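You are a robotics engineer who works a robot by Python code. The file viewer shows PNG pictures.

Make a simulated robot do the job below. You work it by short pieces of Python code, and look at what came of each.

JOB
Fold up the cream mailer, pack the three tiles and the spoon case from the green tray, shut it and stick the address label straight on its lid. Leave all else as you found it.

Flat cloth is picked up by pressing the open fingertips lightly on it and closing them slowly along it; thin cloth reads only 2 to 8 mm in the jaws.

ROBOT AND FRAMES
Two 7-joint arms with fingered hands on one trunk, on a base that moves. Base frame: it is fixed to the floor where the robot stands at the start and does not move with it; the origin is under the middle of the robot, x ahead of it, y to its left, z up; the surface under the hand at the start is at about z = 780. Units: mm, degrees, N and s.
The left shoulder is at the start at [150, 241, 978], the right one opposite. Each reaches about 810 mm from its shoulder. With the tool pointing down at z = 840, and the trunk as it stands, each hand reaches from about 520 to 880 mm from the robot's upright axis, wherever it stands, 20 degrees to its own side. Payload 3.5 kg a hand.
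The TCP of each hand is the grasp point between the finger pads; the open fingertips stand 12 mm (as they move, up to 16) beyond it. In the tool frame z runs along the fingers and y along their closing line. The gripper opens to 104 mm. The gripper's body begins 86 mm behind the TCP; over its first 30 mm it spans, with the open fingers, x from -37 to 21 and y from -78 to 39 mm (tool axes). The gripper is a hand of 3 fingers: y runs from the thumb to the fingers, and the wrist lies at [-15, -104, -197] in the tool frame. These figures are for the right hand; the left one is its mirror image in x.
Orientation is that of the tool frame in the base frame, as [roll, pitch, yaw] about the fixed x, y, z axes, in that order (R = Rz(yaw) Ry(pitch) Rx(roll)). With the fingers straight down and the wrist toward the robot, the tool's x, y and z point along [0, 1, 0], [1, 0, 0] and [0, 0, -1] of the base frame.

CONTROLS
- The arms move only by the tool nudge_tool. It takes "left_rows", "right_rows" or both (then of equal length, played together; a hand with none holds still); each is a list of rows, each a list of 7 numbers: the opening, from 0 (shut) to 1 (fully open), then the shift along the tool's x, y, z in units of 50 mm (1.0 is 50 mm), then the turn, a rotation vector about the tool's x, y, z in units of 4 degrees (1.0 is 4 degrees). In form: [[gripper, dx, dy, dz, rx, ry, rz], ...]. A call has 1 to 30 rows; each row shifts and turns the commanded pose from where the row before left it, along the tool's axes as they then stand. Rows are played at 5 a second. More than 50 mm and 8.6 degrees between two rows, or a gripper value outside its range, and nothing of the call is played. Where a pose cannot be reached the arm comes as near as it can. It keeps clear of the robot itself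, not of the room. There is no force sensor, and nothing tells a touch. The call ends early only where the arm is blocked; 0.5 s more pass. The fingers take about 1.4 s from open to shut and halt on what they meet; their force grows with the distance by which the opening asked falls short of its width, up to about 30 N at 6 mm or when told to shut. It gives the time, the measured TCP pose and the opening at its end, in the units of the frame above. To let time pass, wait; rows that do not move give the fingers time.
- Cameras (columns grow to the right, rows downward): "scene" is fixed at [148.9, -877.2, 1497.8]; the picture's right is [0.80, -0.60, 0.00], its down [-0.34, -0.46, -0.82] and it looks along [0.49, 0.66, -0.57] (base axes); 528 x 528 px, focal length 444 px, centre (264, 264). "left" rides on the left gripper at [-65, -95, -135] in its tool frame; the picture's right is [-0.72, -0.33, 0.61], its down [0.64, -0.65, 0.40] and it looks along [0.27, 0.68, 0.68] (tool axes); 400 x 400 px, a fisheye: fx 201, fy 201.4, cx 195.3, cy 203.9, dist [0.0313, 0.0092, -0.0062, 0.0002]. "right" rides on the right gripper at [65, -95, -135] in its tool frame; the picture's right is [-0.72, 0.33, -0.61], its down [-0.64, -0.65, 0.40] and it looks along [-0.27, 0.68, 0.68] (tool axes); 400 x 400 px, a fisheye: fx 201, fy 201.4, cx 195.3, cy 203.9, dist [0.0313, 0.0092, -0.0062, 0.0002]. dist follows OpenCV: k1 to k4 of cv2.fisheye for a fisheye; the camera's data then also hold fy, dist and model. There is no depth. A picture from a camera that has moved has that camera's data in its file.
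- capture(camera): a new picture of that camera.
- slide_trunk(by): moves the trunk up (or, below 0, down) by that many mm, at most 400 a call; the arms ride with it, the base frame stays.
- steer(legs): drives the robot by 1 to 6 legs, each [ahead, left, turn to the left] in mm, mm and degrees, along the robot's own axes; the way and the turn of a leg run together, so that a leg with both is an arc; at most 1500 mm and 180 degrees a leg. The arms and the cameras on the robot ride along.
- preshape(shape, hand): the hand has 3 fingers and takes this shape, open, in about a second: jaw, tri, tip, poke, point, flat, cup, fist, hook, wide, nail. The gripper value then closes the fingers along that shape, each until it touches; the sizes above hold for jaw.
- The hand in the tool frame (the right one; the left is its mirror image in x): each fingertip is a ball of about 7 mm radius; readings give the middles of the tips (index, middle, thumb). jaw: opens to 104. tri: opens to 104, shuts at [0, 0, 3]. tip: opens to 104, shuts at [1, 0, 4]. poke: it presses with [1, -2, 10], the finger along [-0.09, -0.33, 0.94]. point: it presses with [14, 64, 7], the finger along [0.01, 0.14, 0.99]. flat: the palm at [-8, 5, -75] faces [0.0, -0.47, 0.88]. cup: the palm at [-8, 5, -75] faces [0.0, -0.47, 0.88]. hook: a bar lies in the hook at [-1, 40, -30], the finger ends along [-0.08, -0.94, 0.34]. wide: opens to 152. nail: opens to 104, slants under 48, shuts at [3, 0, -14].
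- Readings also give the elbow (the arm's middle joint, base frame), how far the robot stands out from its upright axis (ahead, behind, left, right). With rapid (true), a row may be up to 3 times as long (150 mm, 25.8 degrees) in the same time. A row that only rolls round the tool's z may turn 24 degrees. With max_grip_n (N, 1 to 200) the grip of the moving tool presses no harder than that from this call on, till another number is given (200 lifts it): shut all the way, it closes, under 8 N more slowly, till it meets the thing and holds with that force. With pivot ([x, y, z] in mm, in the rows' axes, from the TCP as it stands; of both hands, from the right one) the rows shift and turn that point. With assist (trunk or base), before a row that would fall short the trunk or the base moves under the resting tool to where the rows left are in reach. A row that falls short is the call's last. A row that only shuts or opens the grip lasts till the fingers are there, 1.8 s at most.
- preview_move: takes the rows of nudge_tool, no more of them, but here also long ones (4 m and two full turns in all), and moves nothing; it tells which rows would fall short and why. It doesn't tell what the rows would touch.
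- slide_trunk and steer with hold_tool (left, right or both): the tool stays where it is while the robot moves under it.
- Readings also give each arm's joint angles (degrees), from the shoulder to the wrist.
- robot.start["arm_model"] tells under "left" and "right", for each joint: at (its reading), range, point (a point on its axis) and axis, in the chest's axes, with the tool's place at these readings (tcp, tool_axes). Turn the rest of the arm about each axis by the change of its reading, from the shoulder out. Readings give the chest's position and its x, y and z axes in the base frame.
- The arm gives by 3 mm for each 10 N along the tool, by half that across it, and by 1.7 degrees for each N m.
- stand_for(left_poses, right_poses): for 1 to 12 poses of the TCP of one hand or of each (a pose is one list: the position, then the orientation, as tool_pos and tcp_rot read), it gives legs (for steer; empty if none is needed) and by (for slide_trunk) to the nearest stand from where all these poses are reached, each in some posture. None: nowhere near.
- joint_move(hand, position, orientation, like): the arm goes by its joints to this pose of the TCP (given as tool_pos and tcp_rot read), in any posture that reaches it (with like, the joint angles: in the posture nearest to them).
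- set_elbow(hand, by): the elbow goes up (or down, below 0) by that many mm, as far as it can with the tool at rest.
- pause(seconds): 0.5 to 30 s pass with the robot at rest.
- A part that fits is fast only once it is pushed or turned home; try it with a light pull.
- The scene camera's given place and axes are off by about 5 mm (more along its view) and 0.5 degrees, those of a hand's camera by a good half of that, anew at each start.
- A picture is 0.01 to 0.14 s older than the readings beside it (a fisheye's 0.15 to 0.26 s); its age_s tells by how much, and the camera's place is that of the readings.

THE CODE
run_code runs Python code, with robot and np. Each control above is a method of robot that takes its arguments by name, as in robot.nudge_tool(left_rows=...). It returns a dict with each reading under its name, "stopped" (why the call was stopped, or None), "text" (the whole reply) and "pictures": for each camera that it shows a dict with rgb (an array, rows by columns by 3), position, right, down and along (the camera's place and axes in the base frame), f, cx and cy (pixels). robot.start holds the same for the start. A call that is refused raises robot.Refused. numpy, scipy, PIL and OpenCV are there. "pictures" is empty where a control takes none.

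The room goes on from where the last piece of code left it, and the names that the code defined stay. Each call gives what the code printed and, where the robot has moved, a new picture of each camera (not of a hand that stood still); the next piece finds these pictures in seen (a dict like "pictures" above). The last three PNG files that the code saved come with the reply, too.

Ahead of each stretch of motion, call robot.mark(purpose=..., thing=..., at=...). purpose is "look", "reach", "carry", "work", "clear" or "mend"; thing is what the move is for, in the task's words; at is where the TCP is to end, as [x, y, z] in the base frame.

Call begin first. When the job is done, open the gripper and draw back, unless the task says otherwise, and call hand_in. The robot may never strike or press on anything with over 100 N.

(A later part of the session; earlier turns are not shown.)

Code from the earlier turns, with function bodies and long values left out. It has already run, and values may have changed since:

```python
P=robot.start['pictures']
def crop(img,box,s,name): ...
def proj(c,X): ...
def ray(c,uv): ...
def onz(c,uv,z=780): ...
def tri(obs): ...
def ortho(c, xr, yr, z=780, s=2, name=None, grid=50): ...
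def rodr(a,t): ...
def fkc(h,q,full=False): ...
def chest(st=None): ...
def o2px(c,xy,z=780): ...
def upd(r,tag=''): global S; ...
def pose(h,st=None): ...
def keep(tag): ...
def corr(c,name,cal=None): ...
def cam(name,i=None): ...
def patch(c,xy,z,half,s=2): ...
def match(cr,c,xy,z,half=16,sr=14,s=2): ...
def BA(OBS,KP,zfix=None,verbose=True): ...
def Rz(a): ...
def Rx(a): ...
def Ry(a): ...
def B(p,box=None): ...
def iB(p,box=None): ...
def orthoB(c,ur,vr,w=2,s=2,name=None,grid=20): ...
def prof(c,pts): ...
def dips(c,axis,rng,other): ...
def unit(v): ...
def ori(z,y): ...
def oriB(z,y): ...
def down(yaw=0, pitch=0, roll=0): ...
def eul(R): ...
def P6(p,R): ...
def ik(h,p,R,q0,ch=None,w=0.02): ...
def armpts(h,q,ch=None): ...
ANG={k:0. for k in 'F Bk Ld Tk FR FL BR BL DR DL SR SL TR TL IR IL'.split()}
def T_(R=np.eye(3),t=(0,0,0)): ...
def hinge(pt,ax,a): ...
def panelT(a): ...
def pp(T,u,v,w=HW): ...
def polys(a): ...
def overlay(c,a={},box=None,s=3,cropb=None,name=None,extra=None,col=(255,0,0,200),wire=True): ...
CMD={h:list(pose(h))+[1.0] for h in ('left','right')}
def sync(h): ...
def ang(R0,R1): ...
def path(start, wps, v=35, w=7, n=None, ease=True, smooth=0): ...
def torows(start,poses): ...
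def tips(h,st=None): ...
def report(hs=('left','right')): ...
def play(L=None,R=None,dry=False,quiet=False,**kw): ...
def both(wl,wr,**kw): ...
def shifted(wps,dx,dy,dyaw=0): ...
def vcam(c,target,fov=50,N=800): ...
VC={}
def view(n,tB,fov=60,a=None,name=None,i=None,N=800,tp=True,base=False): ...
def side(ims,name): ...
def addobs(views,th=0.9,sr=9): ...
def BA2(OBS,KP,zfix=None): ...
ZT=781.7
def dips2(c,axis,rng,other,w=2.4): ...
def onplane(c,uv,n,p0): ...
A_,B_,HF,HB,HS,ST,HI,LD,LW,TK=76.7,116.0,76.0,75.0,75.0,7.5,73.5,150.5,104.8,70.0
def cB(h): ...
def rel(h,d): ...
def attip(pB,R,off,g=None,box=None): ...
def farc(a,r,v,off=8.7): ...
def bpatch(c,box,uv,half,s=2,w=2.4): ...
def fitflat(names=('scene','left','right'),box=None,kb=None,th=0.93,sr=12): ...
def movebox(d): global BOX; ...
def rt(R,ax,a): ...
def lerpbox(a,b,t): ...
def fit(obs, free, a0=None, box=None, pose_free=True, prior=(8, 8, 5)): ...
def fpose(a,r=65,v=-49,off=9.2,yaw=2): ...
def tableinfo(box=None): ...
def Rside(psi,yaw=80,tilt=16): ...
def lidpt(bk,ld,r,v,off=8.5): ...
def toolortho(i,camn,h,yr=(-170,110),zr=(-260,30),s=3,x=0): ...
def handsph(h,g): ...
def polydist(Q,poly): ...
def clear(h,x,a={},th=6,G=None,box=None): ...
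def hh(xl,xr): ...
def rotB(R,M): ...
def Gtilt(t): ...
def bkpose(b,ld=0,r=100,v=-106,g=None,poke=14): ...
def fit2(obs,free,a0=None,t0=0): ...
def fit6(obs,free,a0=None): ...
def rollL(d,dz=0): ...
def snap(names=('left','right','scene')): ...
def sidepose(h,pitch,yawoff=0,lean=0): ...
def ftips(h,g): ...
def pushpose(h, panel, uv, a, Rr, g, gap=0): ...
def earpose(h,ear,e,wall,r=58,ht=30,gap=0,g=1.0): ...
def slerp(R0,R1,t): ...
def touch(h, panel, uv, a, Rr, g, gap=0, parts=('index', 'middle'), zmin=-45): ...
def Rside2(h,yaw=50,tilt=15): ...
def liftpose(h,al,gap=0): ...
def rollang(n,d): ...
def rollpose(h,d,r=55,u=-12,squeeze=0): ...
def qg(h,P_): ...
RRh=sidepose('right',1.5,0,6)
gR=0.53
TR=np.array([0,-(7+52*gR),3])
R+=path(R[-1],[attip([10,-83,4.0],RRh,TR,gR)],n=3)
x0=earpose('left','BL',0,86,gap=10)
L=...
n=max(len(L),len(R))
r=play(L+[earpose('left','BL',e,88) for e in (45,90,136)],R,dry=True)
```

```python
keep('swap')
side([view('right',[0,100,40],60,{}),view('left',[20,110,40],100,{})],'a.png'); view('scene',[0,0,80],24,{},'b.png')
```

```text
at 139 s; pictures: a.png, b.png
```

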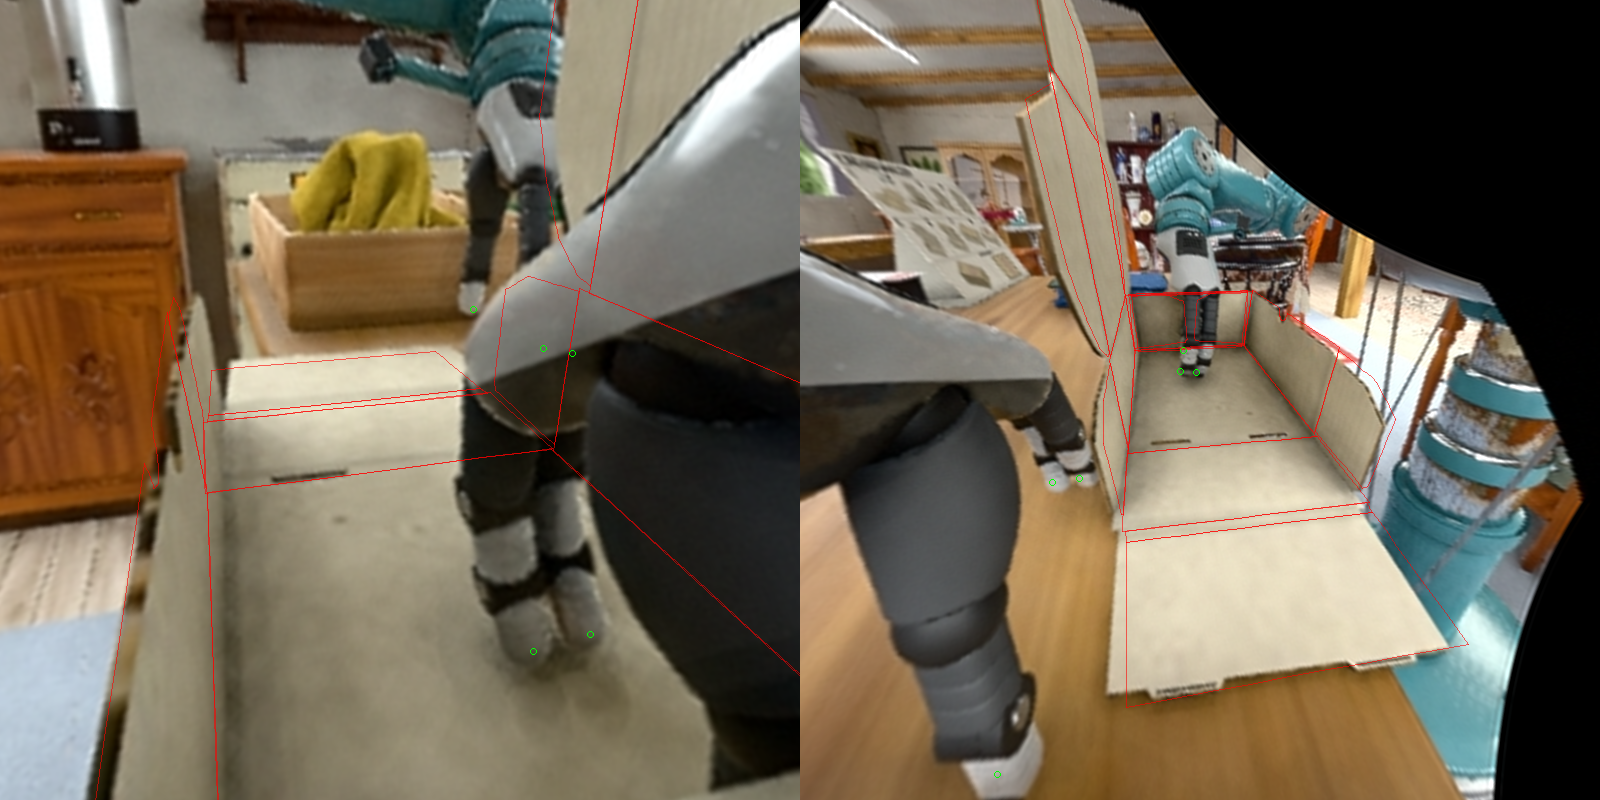

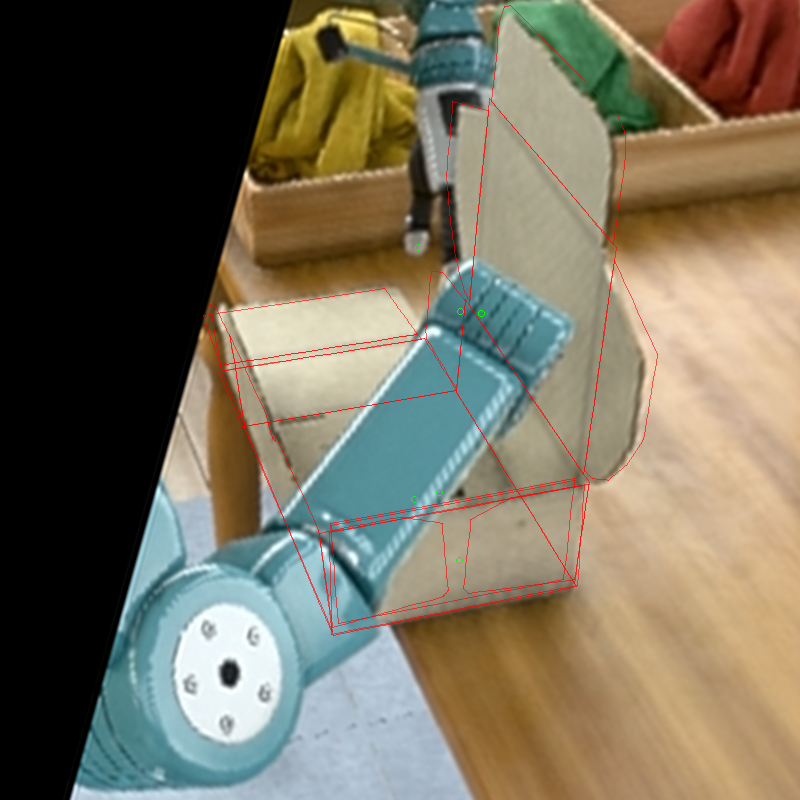

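```python
obs=[('left',(308,692),'IL',(72,273,2.5)),('left',(649,648),'IL',(-72,273,2.5)),('left',(351,442),'floor',(57,109.5,2.5)),('left',(390,440),'floor',(25,109.5,2.5)),('left',(449,436),'floor',(-25,109.5,2.5)),('left',(486,434),'floor',(-57,109.5,2.5)),
('left',(582,427),'FL',(-136,186,1.2)),('left',(218,116),'DL',(274,172,1.2)),('left',(295,420),'BL',(136,186,1.2)),
('right',(272,479),'floor',(-57,109.5,2.5)),('right',(348,472),'floor',(-25,109.5,2.5)),('right',(230,362),'IL',(-72,273,2.5)),('right',(196,296),'FL',(-148,162,1.2)),
('scene',(643,352),'DR',(274,-172,1.2)),('scene',(455,105),'DL',(274,172,1.2)),('scene',(325,415),'floor',(-25,109.5,2.5))]
b,a=fit(obs,['F','Bk'])
BOX=b; ANG.update(F=a['F'],Bk=a['Bk']); tableinfo(); report()
```

```text
shift [-1.1 -0.8 -2.4] {'F': 87.7, 'Bk': 86.4} res [3.5 0.9 1.2 1.  0.4 0.6 3.  4.  9.8 3.6 3.  1.5 0.8 1.9 1.4 0.5]
centre inside 33.3 twist -2.5 overhang R/L 52.0 37.2
left B [ 96.5 237.4  28.4] err [ 1.8  2.  -1.2] rot [-0.1 -0.1  0. ] w 97.8 q [62, 34, -69, 57, 108, -72, -81]
   tips tool [[-5.4, 57.4, 2.2], [10.8, 59.7, 3.4], [0.4, -58.7, 2.4]] B [[93.7, 179.8, 29.9], [109.7, 178.1, 26.9], [93.8, 295.9, 22.8]]
right B [ 14.7 -44.7  13.2] err [1.7 2.8 5.3] rot [-0.4 -0.3  0.1] w 55.2 q [24, 26, -40, 103, 56, -70, -50]
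   tips tool [[5.6, 34.7, 3.9], [-11.5, 34.5, 3.7], [-1.1, -35.7, 2.7]] B [[8.0, -10.2, 9.4], [24.9, -9.6, 11.4], [17.7, -80.2, 10.0]]
at 139 s; pictures: none, as the robot has not moved
```

```python
L=[earpose('left','BL',0,87,gap=4)]+[earpose('left','BL',e,w_) for e,w_ in ((2,89),(8,91),(18,92),(31,92),(46,92),(62,92),(78,91),(94,90),(108,89),(120,88),(130,87),(136,87))]
robot.mark(purpose='work',thing='cream mailer back left ear',at=list(L[-1][0]))
play(L); snap(('right',))
```

```text
["left joints allow a turn about the tool's z of: [150.0, -160.0]"]
left B [ 20.9 138.2  27.7] err [-0.7  1.4 -1.2] rot [-0.   0.2  0. ] w 98.0 q [52, 43, -72, 93, 97, -50, -65]
   tips tool [[-5.4, 57.4, 2.2], [11.4, 60.3, 4.7], [-0.8, -60.2, 1.0]] B [[15.3, 81.1, 33.3], [32.1, 77.9, 32.0], [20.5, 197.7, 18.3]]
at 142 s; pictures: scene, left
```

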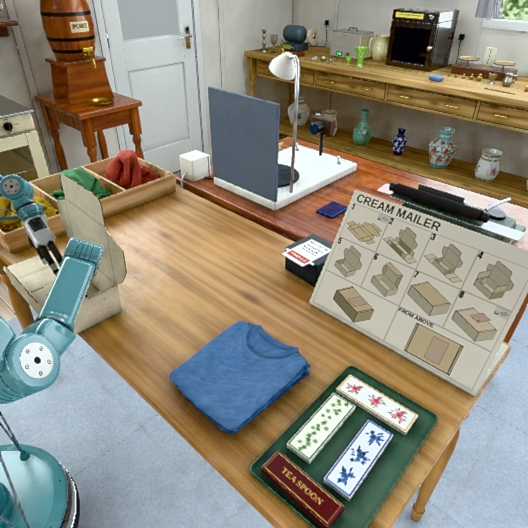

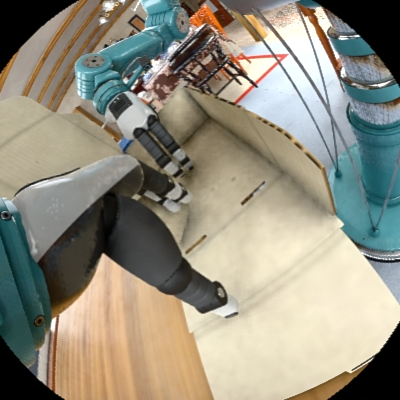

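```python
keep('BL136'); a={'BL':136,'Bk':87}
side([view('right',[20,90,40],50,a),view('left',[20,100,40],90,a)],'a.png')
```

```text
at 142 s; pictures: a.png
```

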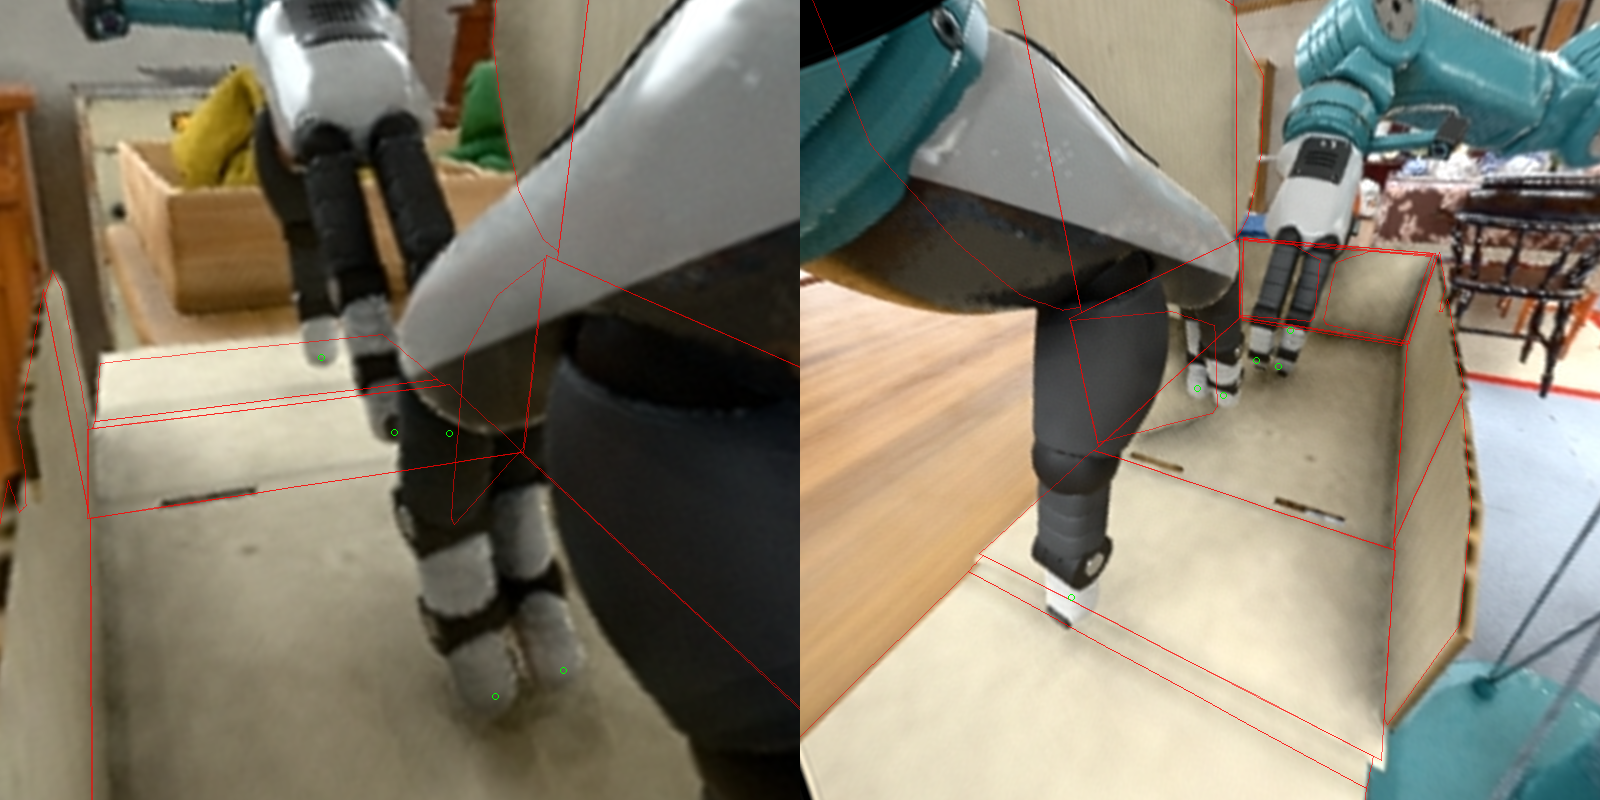

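```python
ANG.update(BL=92,Bk=86,F=87)
x0=earpose('left','FL',0,87,gap=9)
L=[earpose('left','BL',e,87) for e in (131,118,103,88)]
L+=path(L[-1],[(B([-5,230,32]),sidepose('left',5,0,0)),(B([-55,272,34]),),(x0[0]+Rz(BOX['yaw'])@[-4,38,2],x0[1]),x0],v=28,smooth=1)
print([clear('left',x,th=5) for x in L[4:]])
L2=[earpose('left','FL',e,w_) for e,w_ in ((1,88),(5,91),(14,92),(28,92),(45,92),(62,92),(78,91),(94,90),(108,89),(120,88),(130,87),(136,87))]
r=play(L+L2,dry=True)
if r['text'].startswith('every row') and not any(clear('left',x,th=2) for x in L[4:]):
    robot.mark(purpose='reach',thing='cream mailer front left ear',at=list(L[-1][0])); play(L,quiet=True)
    robot.mark(purpose='work',thing='cream mailer front left ear',at=list(L2[-1][0])); play(L2); snap(('right',))
```

```text
['', '', '', '', '', '', '', '', '']
preview 25 rows: every row is in reach
left fingertips at the last pose, as now bent (base frame): [[229.0, 174.0, 815.0], [246.0, 175.0, 814.0], [220.0, 291.0, 800.0]]
["left joints allow a turn about the tool's z of: [210.0, -20.0]"]
["left joints allow a turn about the tool's z of: [160.0, -150.0]"]
left B [-27.  137.4  28.8] err [-0.6  0.6  0.2] rot [ 0.  -0.4 -0.1] w 96.9 q [50, 47, -73, 100, 96, -50, -60]
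   tips tool [[-5.9, 56.0, 3.8], [11.4, 60.3, 4.7], [-0.8, -60.2, 1.0]] B [[-32.8, 81.4, 33.1], [-15.6, 77.0, 32.1], [-28.1, 196.9, 19.5]]
at 151 s; pictures: scene, left
```

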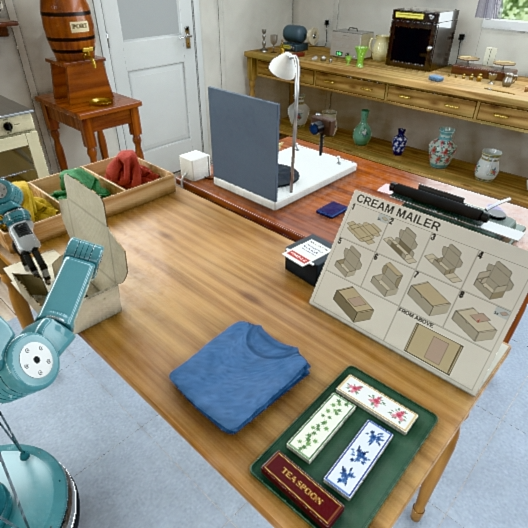

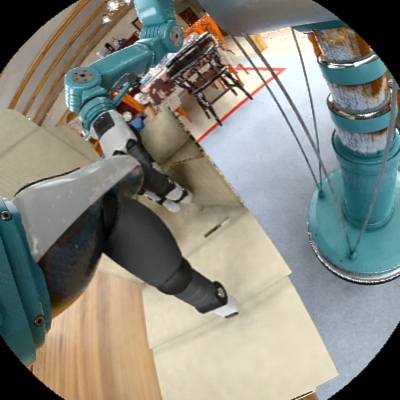

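```python
keep('FL136'); a={'FL':136,'F':87}
side([view('right',[-20,90,40],50,a),view('left',[-20,100,40],90,a)],'a.png')
```

```text
at 151 s; pictures: a.png
```

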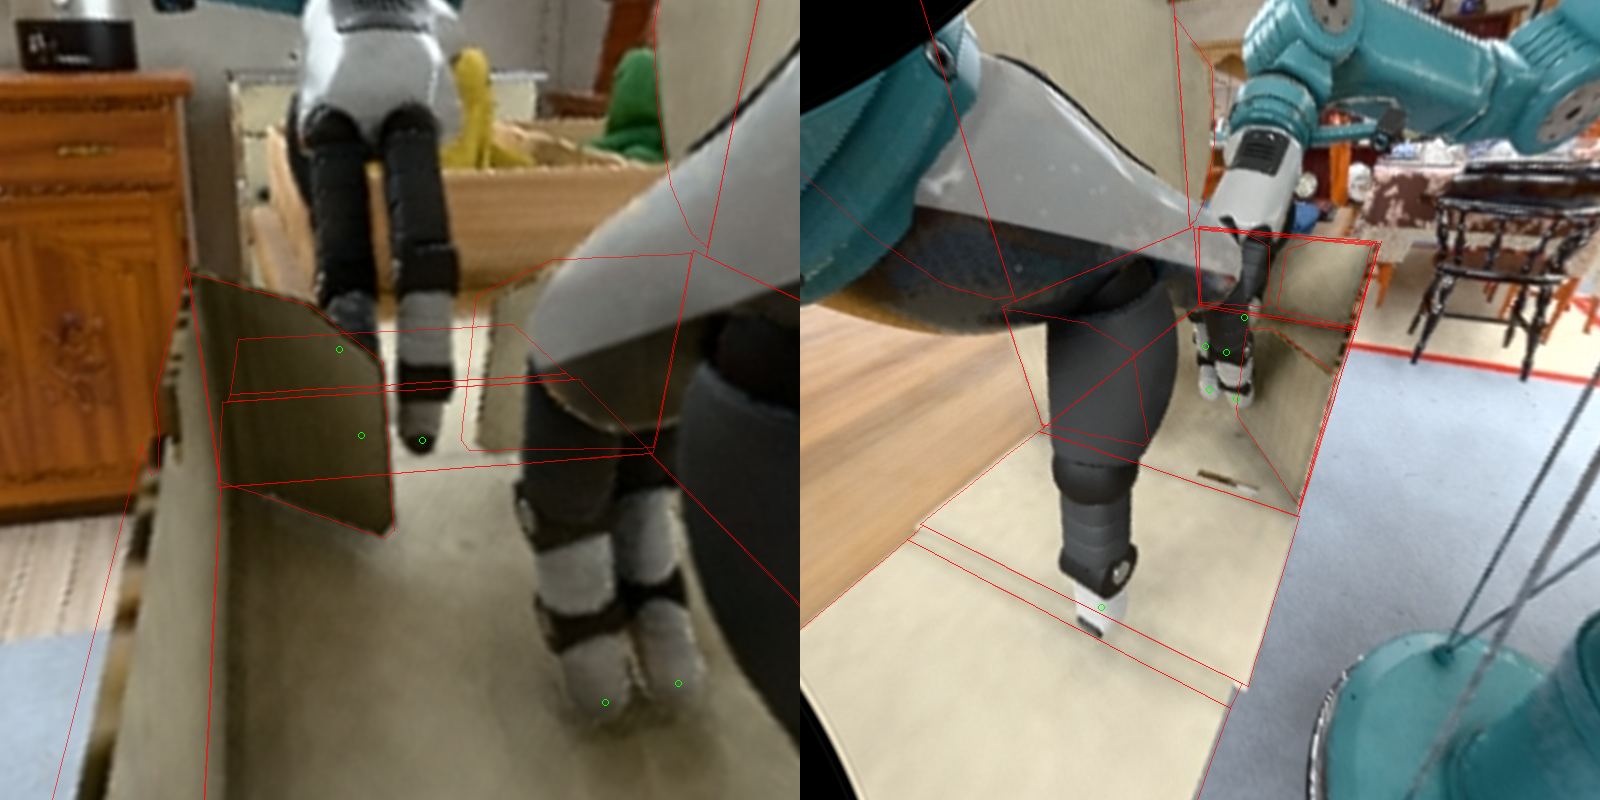

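```python
ANG.update(FL=92,F=87.5)
def liftpose(h,al,gap=0,u0=-61):
    s=-1 if h=='right' else 1; n='R' if s<0 else 'L'
    Rr=slerp(Rside2(h),sidepose(h,50),(al-8)/77); g=np.interp(al,[15,85],[0.03,0.58])
    return touch(h,'I'+n,(np.interp(al,[15,70],[u0,-12]),s*np.interp(al,[0,88],[250,254])),{'S'+n:al},Rr,g,gap)
l0=liftpose('left',0,gap=8)
L=[earpose('left','FL',e,87) for e in (131,118,103,88)]
L+=path(L[-1],[(B([-60,215,42]),None,0.85),(B([-122,235,28]),slerp(L[-1][1],l0[1],0.55),0.4),(B([-112,260,-26]),l0[1],0.03),l0],v=28,w=7.6,smooth=1)
def tclear(h,x):
    Pn,Rn_,Nn=handsph(h,x[2]); W=Pn@x[1].T+x[0]; a=-(W-[228.6,149.6,0])@Rz(9.9)[:,0]; b=W[:,2]-(ZT-1)
    return round(float((np.hypot(np.maximum(a,0),np.maximum(b,0))-Rn_).min()))
print([(clear('left',x,th=5),tclear('left',x)) for x in L[4:]])
SW=[liftpose('left',al) for al in (1,6,14,23,32,41,50,59,68,76,83,88)]
print([tclear('left',x) for x in SW])
r=play(L+SW+[rollpose('left',d) for d in (30,60,90,135,180)],dry=True)
if r['text'].startswith('every row') and not any(clear('left',x,th=2) for x in L[4:]):
    robot.mark(purpose='reach',thing='cream mailer left side wall',at=list(L[-1][0])); play(qg('left',L)); snap(('right',))
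```

```text
[('', 17), ('', 22), ('', 29), ('', 35), ('', 42), ('', 43), ('', 43), ('', 43), ('', 43), ('', 44), ('', 46), ('', 48), ('', 48), ('', 45), ('', 41), ('', 38), ('', 35), ('', 36), ('', 39), ('', 43), ('', 40), ('', 23), ('', 7)]
[7, 7, 12, 25, 46, 57, 63, 61, 65, 72, 74, 76]
preview 44 rows: every row is in reach
left fingertips at the last pose, as now bent (base frame): [[244.0, 150.0, 803.0], [261.0, 152.0, 801.0], [235.0, 270.0, 804.0]]
["left joints allow a turn about the tool's z of: [130.0, -60.0]"]
left B [-68.  247.1 -28.9] err [ 1.4  0.5 -1.2] rot [-0.3 -0.4 -0. ] w 4.8 q [-27, 11, 4, 90, 147, -29, -60]
   tips tool [[-6.0, 7.7, 2.2], [10.5, 5.8, 1.6], [0.9, -2.0, 0.1]] B [[-59.8, 249.3, -23.6], [-64.3, 251.7, -39.5], [-69.6, 245.9, -29.8]]
at 157 s; pictures: scene, left
```

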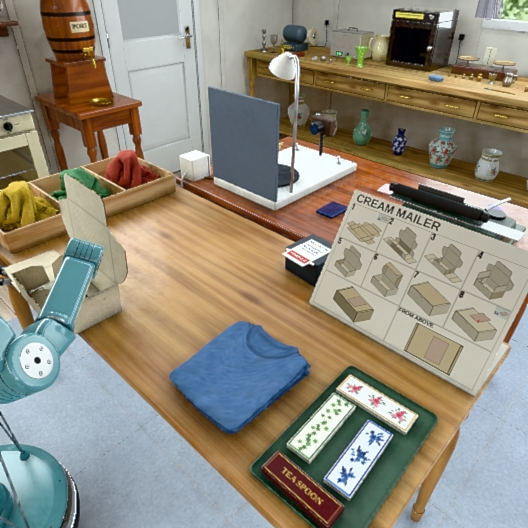

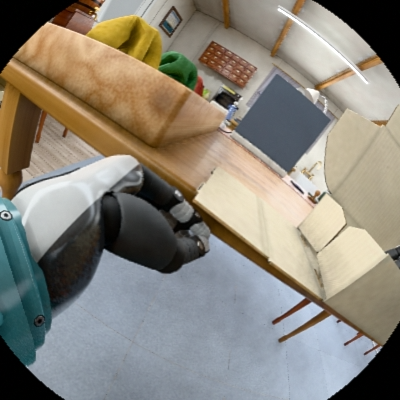

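```python
keep('underSL')
side([view('right',[-10,100,40],50,{}),view('left',[-20,170,20],90,{})],'a.png'); view('scene',[0,40,80],22,{},'b.png')
```

```text
at 157 s; pictures: a.png, b.png
```

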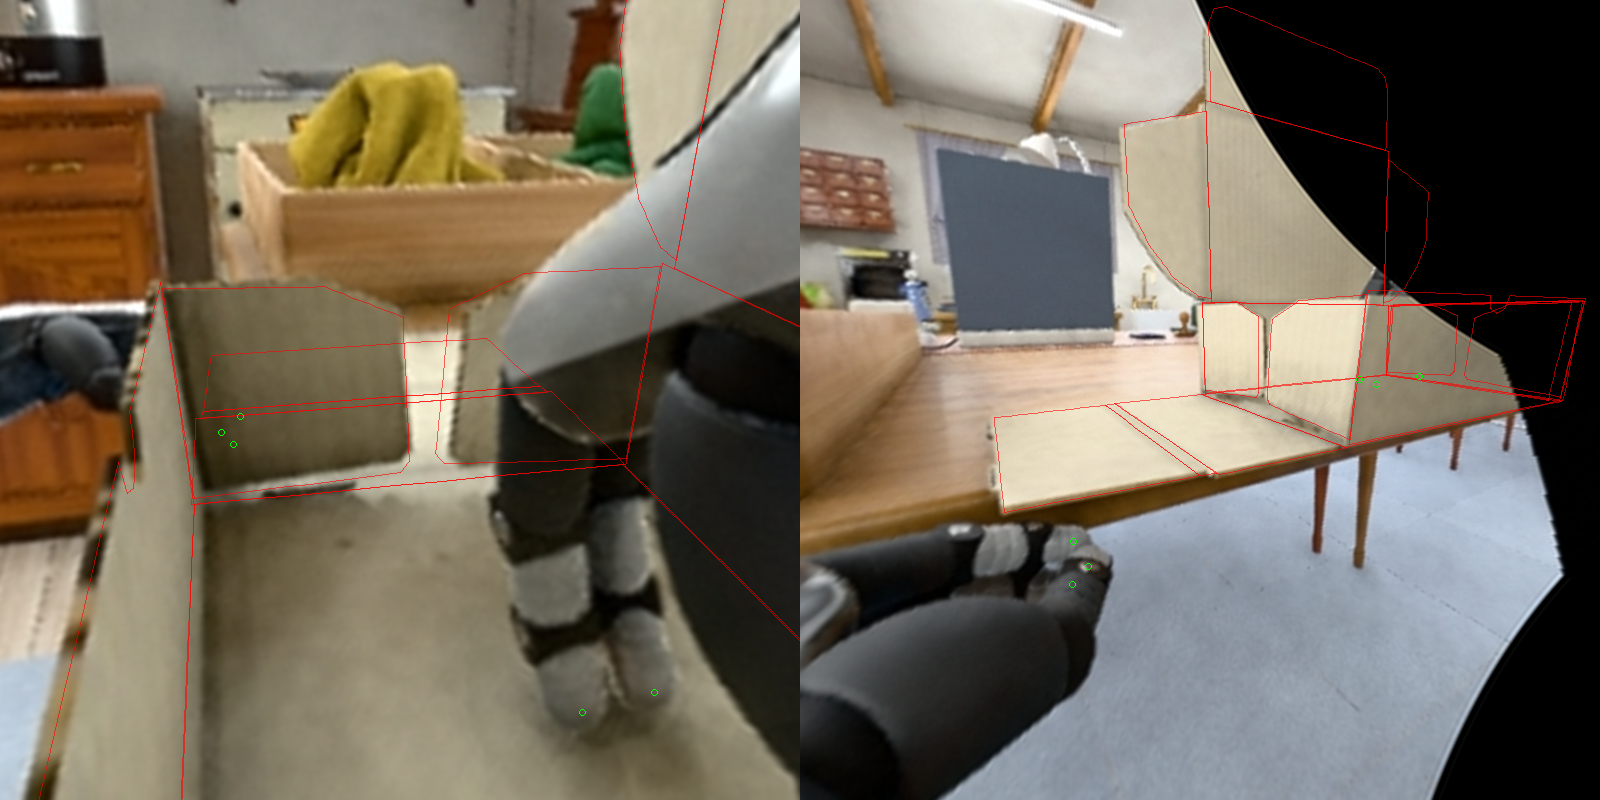

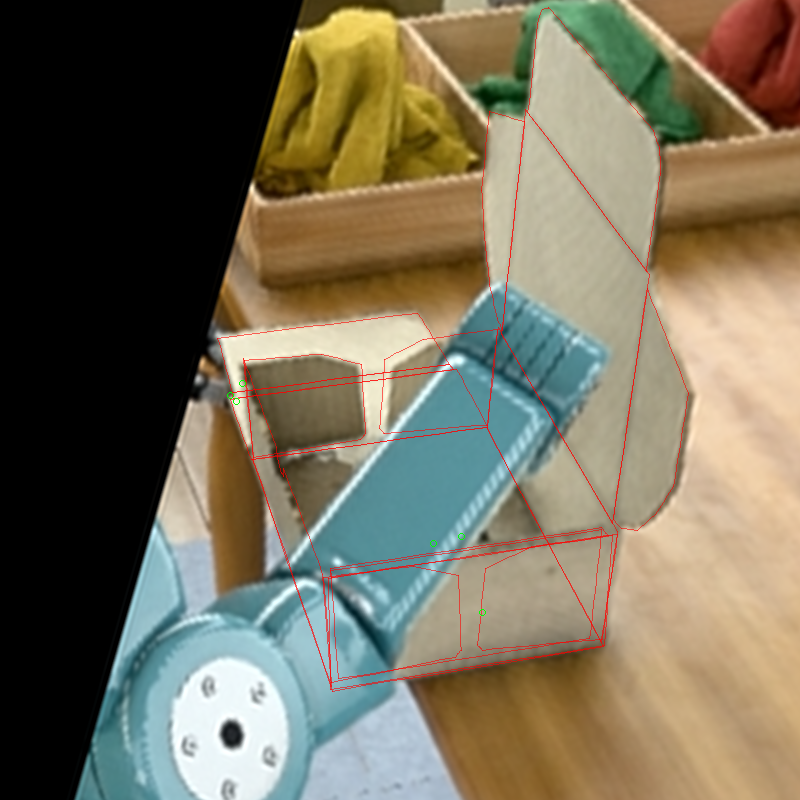

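```python
VR=VC['right']; VLf=VC['left']
view('scene',[80,400,80],22,None,'a.png',i=2)
view('left',[60,400,60],70,None,'b.png',i=10)
for x in SW[2:]+[rollpose('left',d) for d in (20,45)]:
    Pn,Rn_,Nn=handsph('left',x[2]); X=iB(Pn@x[1].T+x[0]); m=(X[:,1]+Rn_>335)&(X[:,0]+Rn_>-25)
    print(iB(x[0]+x[1]@[15,-104,-197]).round(0),(X[m,2]-Rn_[m]).min().round(0) if m.any() else None)
```

```text
[-268.  349.   41.] None
[-249.  372.   43.] None
[-223.  392.   49.] None
[-191.  407.   58.] None
[-153.  416.   72.] None
[-112.  418.   90.] None
[-68. 413. 111.] 63.0
[-34. 401. 132.] 84.0
[ -7. 386. 153.] 105.0
[  1. 374. 160.] 112.0
[  0. 342. 193.] 145.0
[  0. 303. 222.] 173.0
at 157 s; pictures: a.png, b.png
```

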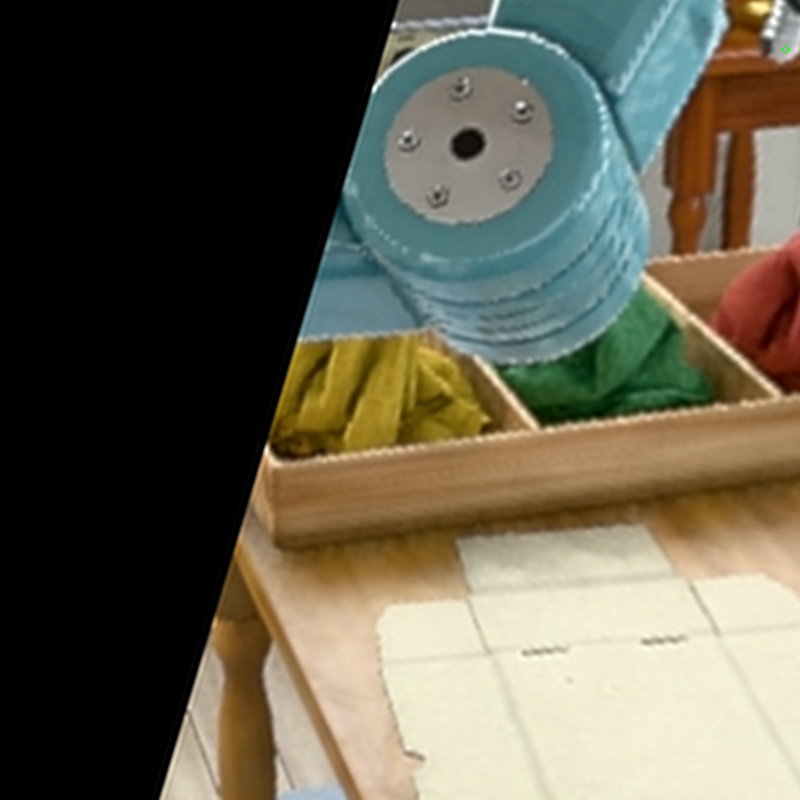

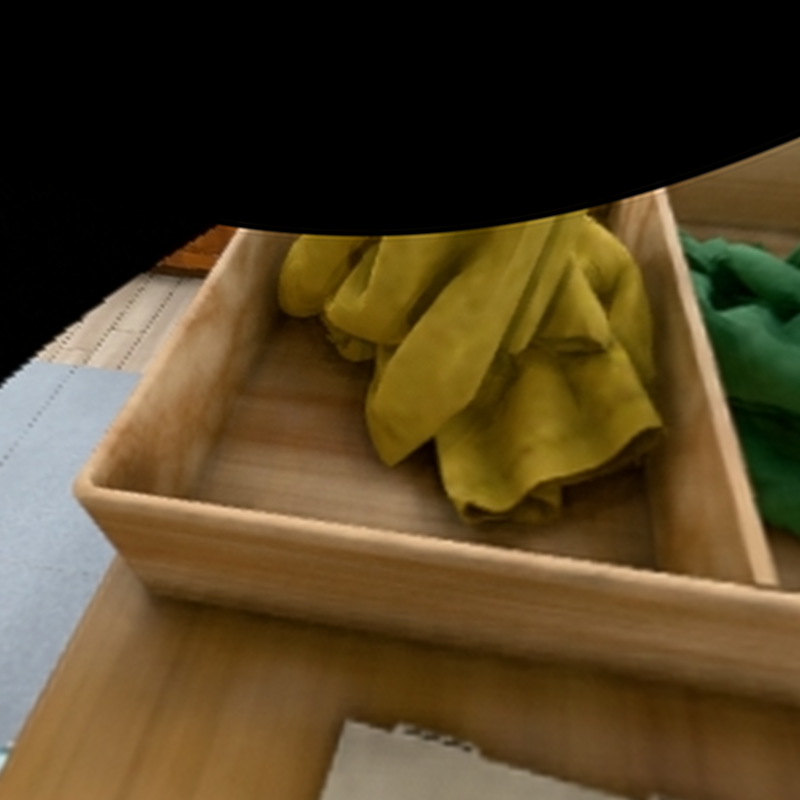

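```python
X,e=tri([(VC['scene'],(272,458)),(VC['left'],(80,490))]); print(iB(X).round(0),e); RIM=iB(X)
def liftpose(h,al,gap=0,u0=-61):
    s=-1 if h=='right' else 1; n='R' if s<0 else 'L'
    Rr=slerp(Rside2(h),sidepose(h,40,-12),(al-8)/77); g=np.interp(al,[15,85],[0.03,0.58])
    return touch(h,'I'+n,(np.interp(al,[20,80],[u0,-14]),s*np.interp(al,[0,88],[250,254])),{'S'+n:al},Rr,g,gap)
def rollpose(h,d,r=55,u=-12,squeeze=0):
    s=-1 if h=='right' else 1; n='R' if s<0 else 'L'; a=rollang(n,d)
    Rr=sidepose(h,np.interp(d,[0,45,90,120,180],[40,29,16,7,0]),np.interp(d,[0,70],[-12,0])); g=0.58
    for _ in range(4):
        x=touch(h,'I'+n,(u,s*(199.3+r)),a,Rr,g,zmin=-20)
        if d<100: break
        th=iB(x[0]+x[1]@[0,-(7+52*g),3]); g=float(np.clip(g-(s*th[1]-(B_+8.75-squeeze))/104,0,1))
    return x
als=(1,6,14,23,32,41,50,59,68,76,83,88); SW=[liftpose('left',al) for al in als]
for al,x in zip(als,SW):
    Pn,Rn_,Nn=handsph('left',x[2]); X=iB(Pn@x[1].T+x[0])
    d=np.linalg.norm(np.stack([np.maximum(RIM[0]-X[:,0],0),np.maximum(RIM[1]-X[:,1],0),np.maximum(X[:,2]-RIM[2],0)],1),axis=1)-Rn_
    print(al,iB(x[0]+x[1]@[15,-104,-197]).round(0),d.min().round(0),clear('left',x,{'SL':al},th=2))
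```

```text
[-26. 338.  71.] [3.4, 3.4]
1 [-274.  329.   20.] 38.0 IL:index[z-18]0
6 [-274.  330.   34.] 38.0 IL:index[z-18]0
14 [-268.  348.   45.] 34.0 IL:index[z-18]0
23 [-256.  369.   55.] 34.0 IL:index[z-18]0
32 [-234.  386.   69.] 35.0 IL:index[z-12]0
41 [-208.  399.   85.] 40.0 IL:index[z-12]0
50 [-178.  407.  105.] 55.0 IL:index[z-12]0
59 [-146.  408.  127.] 62.0 IL:index[z4]0
68 [-112.  402.  152.] 61.0 IL:index[z4]0
76 [-81. 391. 174.] 68.0 IL:index[z4]0
83 [-57. 377. 195.] 79.0 IL:index[z4]0
88 [-51. 365. 202.] 85.0 IL:index[z4]0
at 157 s; pictures: none, as the robot has not moved
```

```python
L=qg('left',path(CMD['left'],SW,v=20,w=7.6))
robot.mark(purpose='work',thing='cream mailer left side wall',at=list(L[-1][0]))
play(L); snap(('right',)); report(('right',))
keep('SL88'); a={'SL':88}
side([view('right',[-10,110,70],50,a),view('left',[0,116,70],100,a)],'a.png')
```

```text
["left joints allow a turn about the tool's z of: [140.0, -140.0]"]
left B [-22.5 159.7 118.1] err [ 0.5 -0.6  0.3] rot [-0.2 -0.4  0. ] w 58.7 q [8, 38, -14, 104, 111, -65, -79]
   tips tool [[-6.4, 35.8, 4.3], [10.7, 36.5, 3.1], [0.1, -36.4, 2.5]] B [[-22.6, 128.9, 137.9], [-5.9, 132.7, 139.4], [-27.7, 185.3, 92.7]]
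right B [ 14.6 -45.4  13.2] err [1.7 2.1 5.3] rot [-0.4 -0.4  0.2] w 55.0 q [24, 26, -40, 103, 56, -70, -51]
   tips tool [[5.6, 34.7, 3.9], [-11.5, 34.5, 3.7], [-0.1, -35.0, 2.6]] B [[7.8, -10.9, 9.3], [24.8, -10.3, 11.4], [16.7, -80.3, 10.0]]
at 161 s; pictures: scene, left, a.png
```

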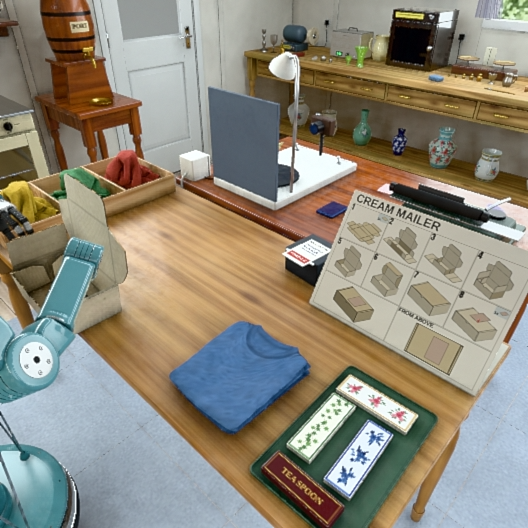

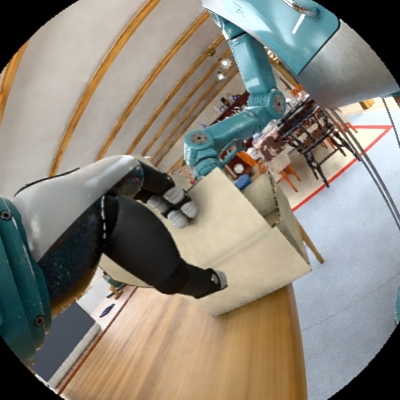

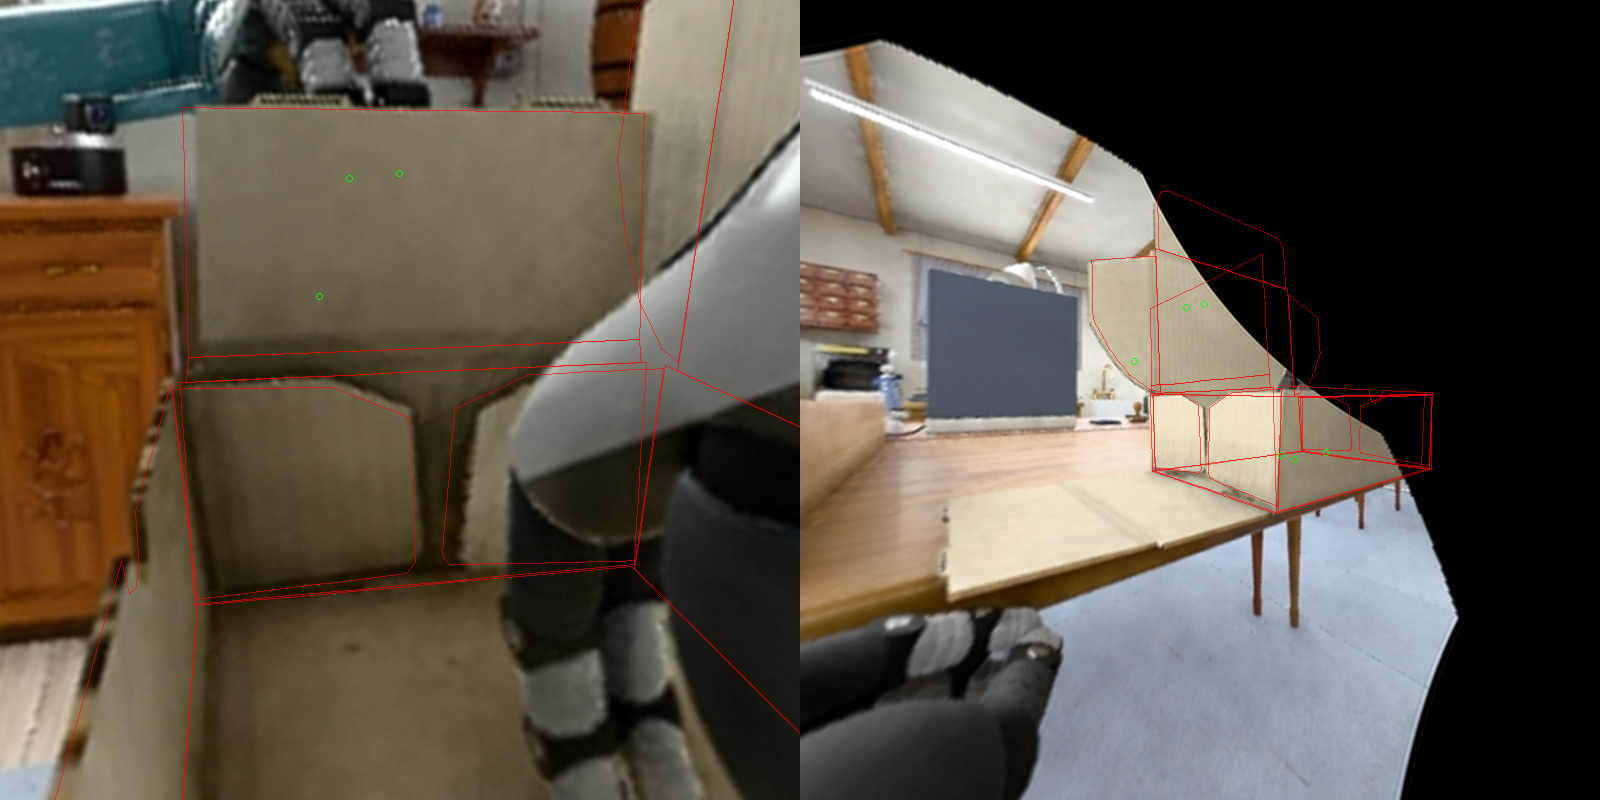

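```python
import inspect
print(ANG, BOX)
print(CMD)
report()
```

```text
{'F': 87.5, 'Bk': 86, 'Ld': 0, 'Tk': 0.0, 'FR': 90, 'FL': 92, 'BR': 90, 'BL': 92, 'DR': 0.0, 'DL': 0.0, 'SR': 90, 'SL': 0.0, 'TR': 90, 'TL': 0.0, 'IR': 90, 'IL': 0.0} {'o': array([271.06595235, 100.0098988 , 781.7       ]), 'yaw': np.float64(7.3972609038862025)}
{'left': [array([227.741309  , 256.12143531, 899.50717864]), array([[ 9.43238536e-01,  2.54415647e-01,  2.13480075e-01],
       [ 3.32116040e-01, -7.22562639e-01, -6.06302044e-01],
       [ 4.02455846e-16,  6.42787610e-01, -7.66044443e-01]]), 0.5664346094384278], 'right': [array([289.70277869,  54.82638636, 789.58226272]), array([[-0.98009837, -0.17233112,  0.09853515],
       [-0.16876312,  0.984695  ,  0.04352895],
       [-0.10452846,  0.02603355, -0.9941811 ]]), 0.53]}
left B [-22.5 159.7 118.1] err [ 0.5 -0.6  0.3] rot [-0.2 -0.4  0. ] w 58.7 q [8, 38, -14, 104, 111, -65, -79]
   tips tool [[-6.4, 35.8, 4.3], [10.7, 36.5, 3.1], [0.1, -36.4, 2.5]] B [[-22.6, 128.9, 137.9], [-5.9, 132.7, 139.4], [-27.7, 185.3, 92.7]]
right B [ 14.6 -45.4  13.2] err [1.7 2.1 5.3] rot [-0.4 -0.4  0.2] w 55.0 q [24, 26, -40, 103, 56, -70, -51]
   tips tool [[5.6, 34.7, 3.9], [-11.5, 34.5, 3.7], [-0.1, -35.0, 2.6]] B [[7.8, -10.9, 9.3], [24.8, -10.3, 11.4], [16.7, -80.3, 10.0]]
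at 161 s; pictures: none, as the robot has not moved
```

```python
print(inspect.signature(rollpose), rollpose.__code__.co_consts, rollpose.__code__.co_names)
for d in (0,15,30,45,60,75,90,96,106,117,128,138,147,154,160,167,174,180):
    x=rollpose('left',d); print(d, iB(x[0]).round(1), round(x[2],2), rollang('L',d), clear('left',x,rollang('L',d),th=3), round(float(hh(x,CMD['right'])[0] if isinstance(hh(x,CMD['right']),tuple) else hh(x,CMD['right'])),0))
P=qg('left',path(CMD['left'],[rollpose('left',d) for d in (0,15,30,45,60,75,90)],v=13,w=7))
play(P,dry=True)
view('scene',[0,0,60],40,{'SL':88},'a.png')
```

```text
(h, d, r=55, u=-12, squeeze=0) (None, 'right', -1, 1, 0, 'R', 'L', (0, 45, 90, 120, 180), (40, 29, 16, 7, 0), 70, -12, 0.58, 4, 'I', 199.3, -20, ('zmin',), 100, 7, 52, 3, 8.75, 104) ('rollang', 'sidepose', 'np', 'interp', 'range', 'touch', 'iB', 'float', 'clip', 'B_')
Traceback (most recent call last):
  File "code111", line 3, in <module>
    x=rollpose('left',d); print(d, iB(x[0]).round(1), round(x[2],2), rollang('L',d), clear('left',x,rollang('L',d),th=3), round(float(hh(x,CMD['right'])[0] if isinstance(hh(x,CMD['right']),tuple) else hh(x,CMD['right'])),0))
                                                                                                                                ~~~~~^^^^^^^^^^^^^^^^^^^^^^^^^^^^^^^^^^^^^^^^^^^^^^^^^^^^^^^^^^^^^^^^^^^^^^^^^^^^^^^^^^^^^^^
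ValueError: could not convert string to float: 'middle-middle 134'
at 161 s; pictures: none, as the robot has not moved
```

```python
for d in (0,15,30,45,60,75,90,96,106,117,128,138,147,154,160,167,174,180):
    x=rollpose('left',d); print(d, iB(x[0]).round(1), round(x[2],2), {k:round(float(v)) for k,v in rollang('L',d).items()}, clear('left',x,rollang('L',d),th=3), hh(x,CMD['right']))
P=qg('left',path(CMD['left'],[rollpose('left',d) for d in (0,15,30,45,60,75,90)],v=13,w=7))
play(P,dry=True)
view('scene',[0,0,60],40,{'SL':88},'a.png')
```

```text
0 [-20.9 155.6 118.5] 0.58 {'SL': 90, 'TL': 0, 'IL': 0} IL:index[z4]0 middle-middle 134
15 [-19.7 140.  120.8] 0.58 {'SL': 90, 'TL': 15, 'IL': 0} IL:index[z4]0 IL:middle[z4]2 middle-middle 119
30 [-18.5 124.9 118.6] 0.58 {'SL': 90, 'TL': 30, 'IL': 0} IL:index[z4]0 IL:middle[z4]1 middle-middle 102
45 [-17.1 111.3 112.3] 0.58 {'SL': 90, 'TL': 45, 'IL': 0} IL:index[z4]0 IL:middle[z4]0 middle-middle 85
60 [-15.6 100.6 103.1] 0.58 {'SL': 90, 'TL': 60, 'IL': 0} IL:index[z4]0 IL:middle[z4]0 middle-middle 69
75 [-14.5  93.2  91.5] 0.58 {'SL': 90, 'TL': 75, 'IL': 0} IL:index[z4]1 IL:middle[z4]0 SL:thumb[z3]2 middle-middle 55
90 [-14.5  89.5  78.1] 0.58 {'SL': 90, 'TL': 90, 'IL': 0} IL:index[z4]1 IL:middle[z4]0 SL:thumb[z3]-0 middle-middle 44
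96 [-14.5  89.1  73.4] 0.58 {'SL': 90, 'TL': 90, 'IL': 6} IL:index[z4]1 IL:middle[z4]0 SL:thumb[z3]-0 middle-middle 41
106 [-14.5  89.3  65.6] 0.57 {'SL': 90, 'TL': 90, 'IL': 16} IL:index[z4]0 IL:middle[z4]0 SL:thumb[z3]0 middle-middle 37
117 [-14.5  90.3  57.4] 0.54 {'SL': 90, 'TL': 90, 'IL': 27} IL:index[z4]0 IL:middle[z4]0 SL:thumb[z3]0 middle-middle 34
128 [-14.5  92.4  48.8] 0.5 {'SL': 90, 'TL': 90, 'IL': 38} IL:index[z4]0 IL:middle[z4]0 SL:thumb[z3]0 middle-middle 33
138 [-14.5  95.1  41.6] 0.44 {'SL': 90, 'TL': 90, 'IL': 48} IL:index[z4]0 IL:middle[z4]0 SL:thumb[z3]0 middle-middle 35
147 [-14.5  98.1  36. ] 0.38 {'SL': 90, 'TL': 90, 'IL': 57} IL:index[z4]0 IL:middle[z4]0 SL:thumb[z3]0 middle-middle 36
154 [-14.5 100.8  32.2] 0.33 {'SL': 90, 'TL': 90, 'IL': 64} IL:index[z4]0 IL:middle[z4]0 SL:thumb[z3]0 middle-middle 37
160 [-14.5 103.3  29.5] 0.28 {'SL': 90, 'TL': 90, 'IL': 70} IL:index[z4]0 IL:middle[z4]0 SL:thumb[z3]0 middle-middle 38
167 [-14.5 106.4  27. ] 0.22 {'SL': 90, 'TL': 90, 'IL': 77} IL:index[z4]0 IL:middle[z4]0 SL:thumb[z3]0 middle-middle 41
174 [-14.5 109.6  25.2] 0.16 {'SL': 90, 'TL': 90, 'IL': 84} IL:index[z4]0 IL:middle[z4]0 SL:thumb[z3]0 middle-middle 44
180 [-14.5 112.5  24.2] 0.1 {'SL': 90, 'TL': 90, 'IL': 90} FL:middle[z4]3 IL:index[z4]0 IL:middle[z4]0 SL:thumb[z3]-0 middle-middle 47
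preview 9 rows: every row is in reach
left fingertips at the last pose, as now bent (base frame): [[244.0, 151.0, 865.0], [261.0, 153.0, 865.0], [241.0, 221.0, 846.0]]
at 161 s; pictures: scene, a.png
```

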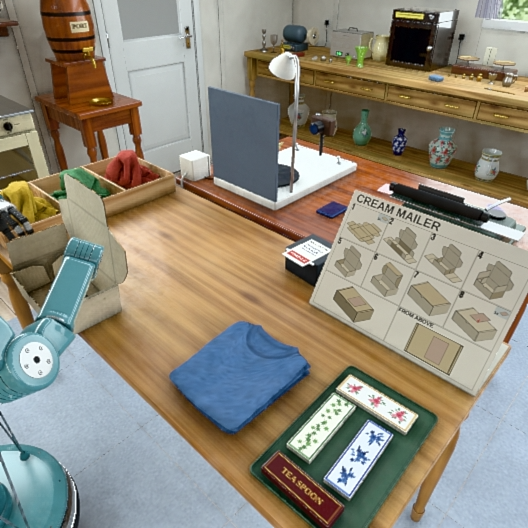

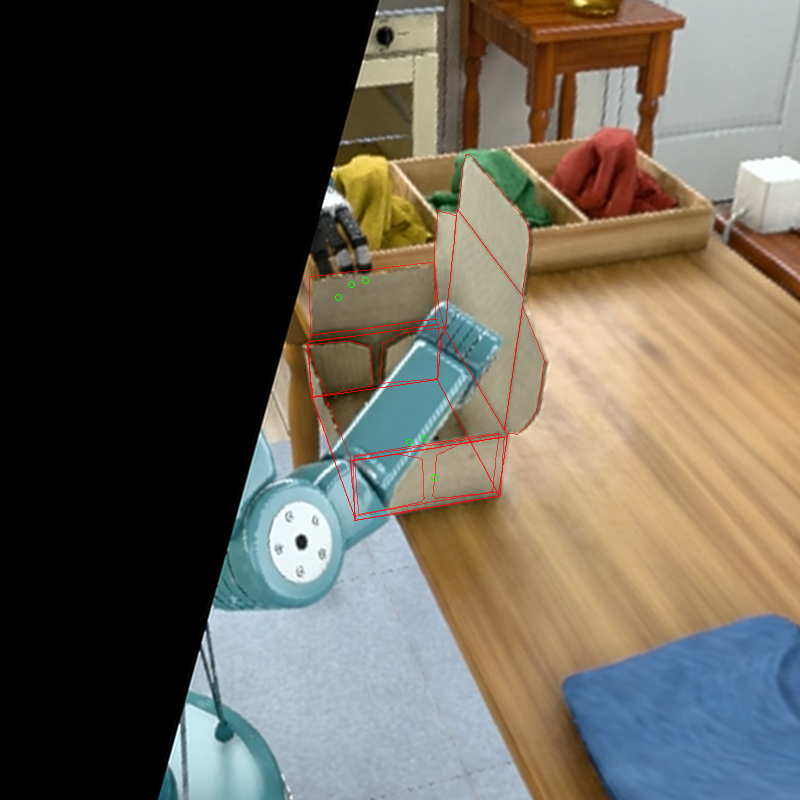

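```python
robot.mark(purpose='work',thing='left inner panel of the mailer',at=rollpose('left',90)[0].tolist())
play(P)
snap()
a=view('scene',[0,40,60],35,rollang('L',90))
b=view('left',[0,100,60],90,rollang('L',90))
c=view('right',[0,100,50],90,rollang('L',90))
side([a,b],'a.png'); side([c],'b.png')
```

```text
["left joints allow a turn about the tool's z of: [160.0, -120.0]"]
left B [-14.2  89.7  75.6] err [ 0.2  0.2 -2.5] rot [-0.1 -0.2  0. ] w 60.5 q [28, 32, -37, 104, 82, -70, -58]
   tips tool [[-6.0, 36.9, 4.3], [10.9, 37.1, 3.2], [0.1, -38.3, 2.8]] B [[-20.3, 53.0, 81.7], [-3.4, 53.1, 82.9], [-14.1, 125.7, 62.3]]
at 164 s; pictures: scene, left, a.png, b.png
```

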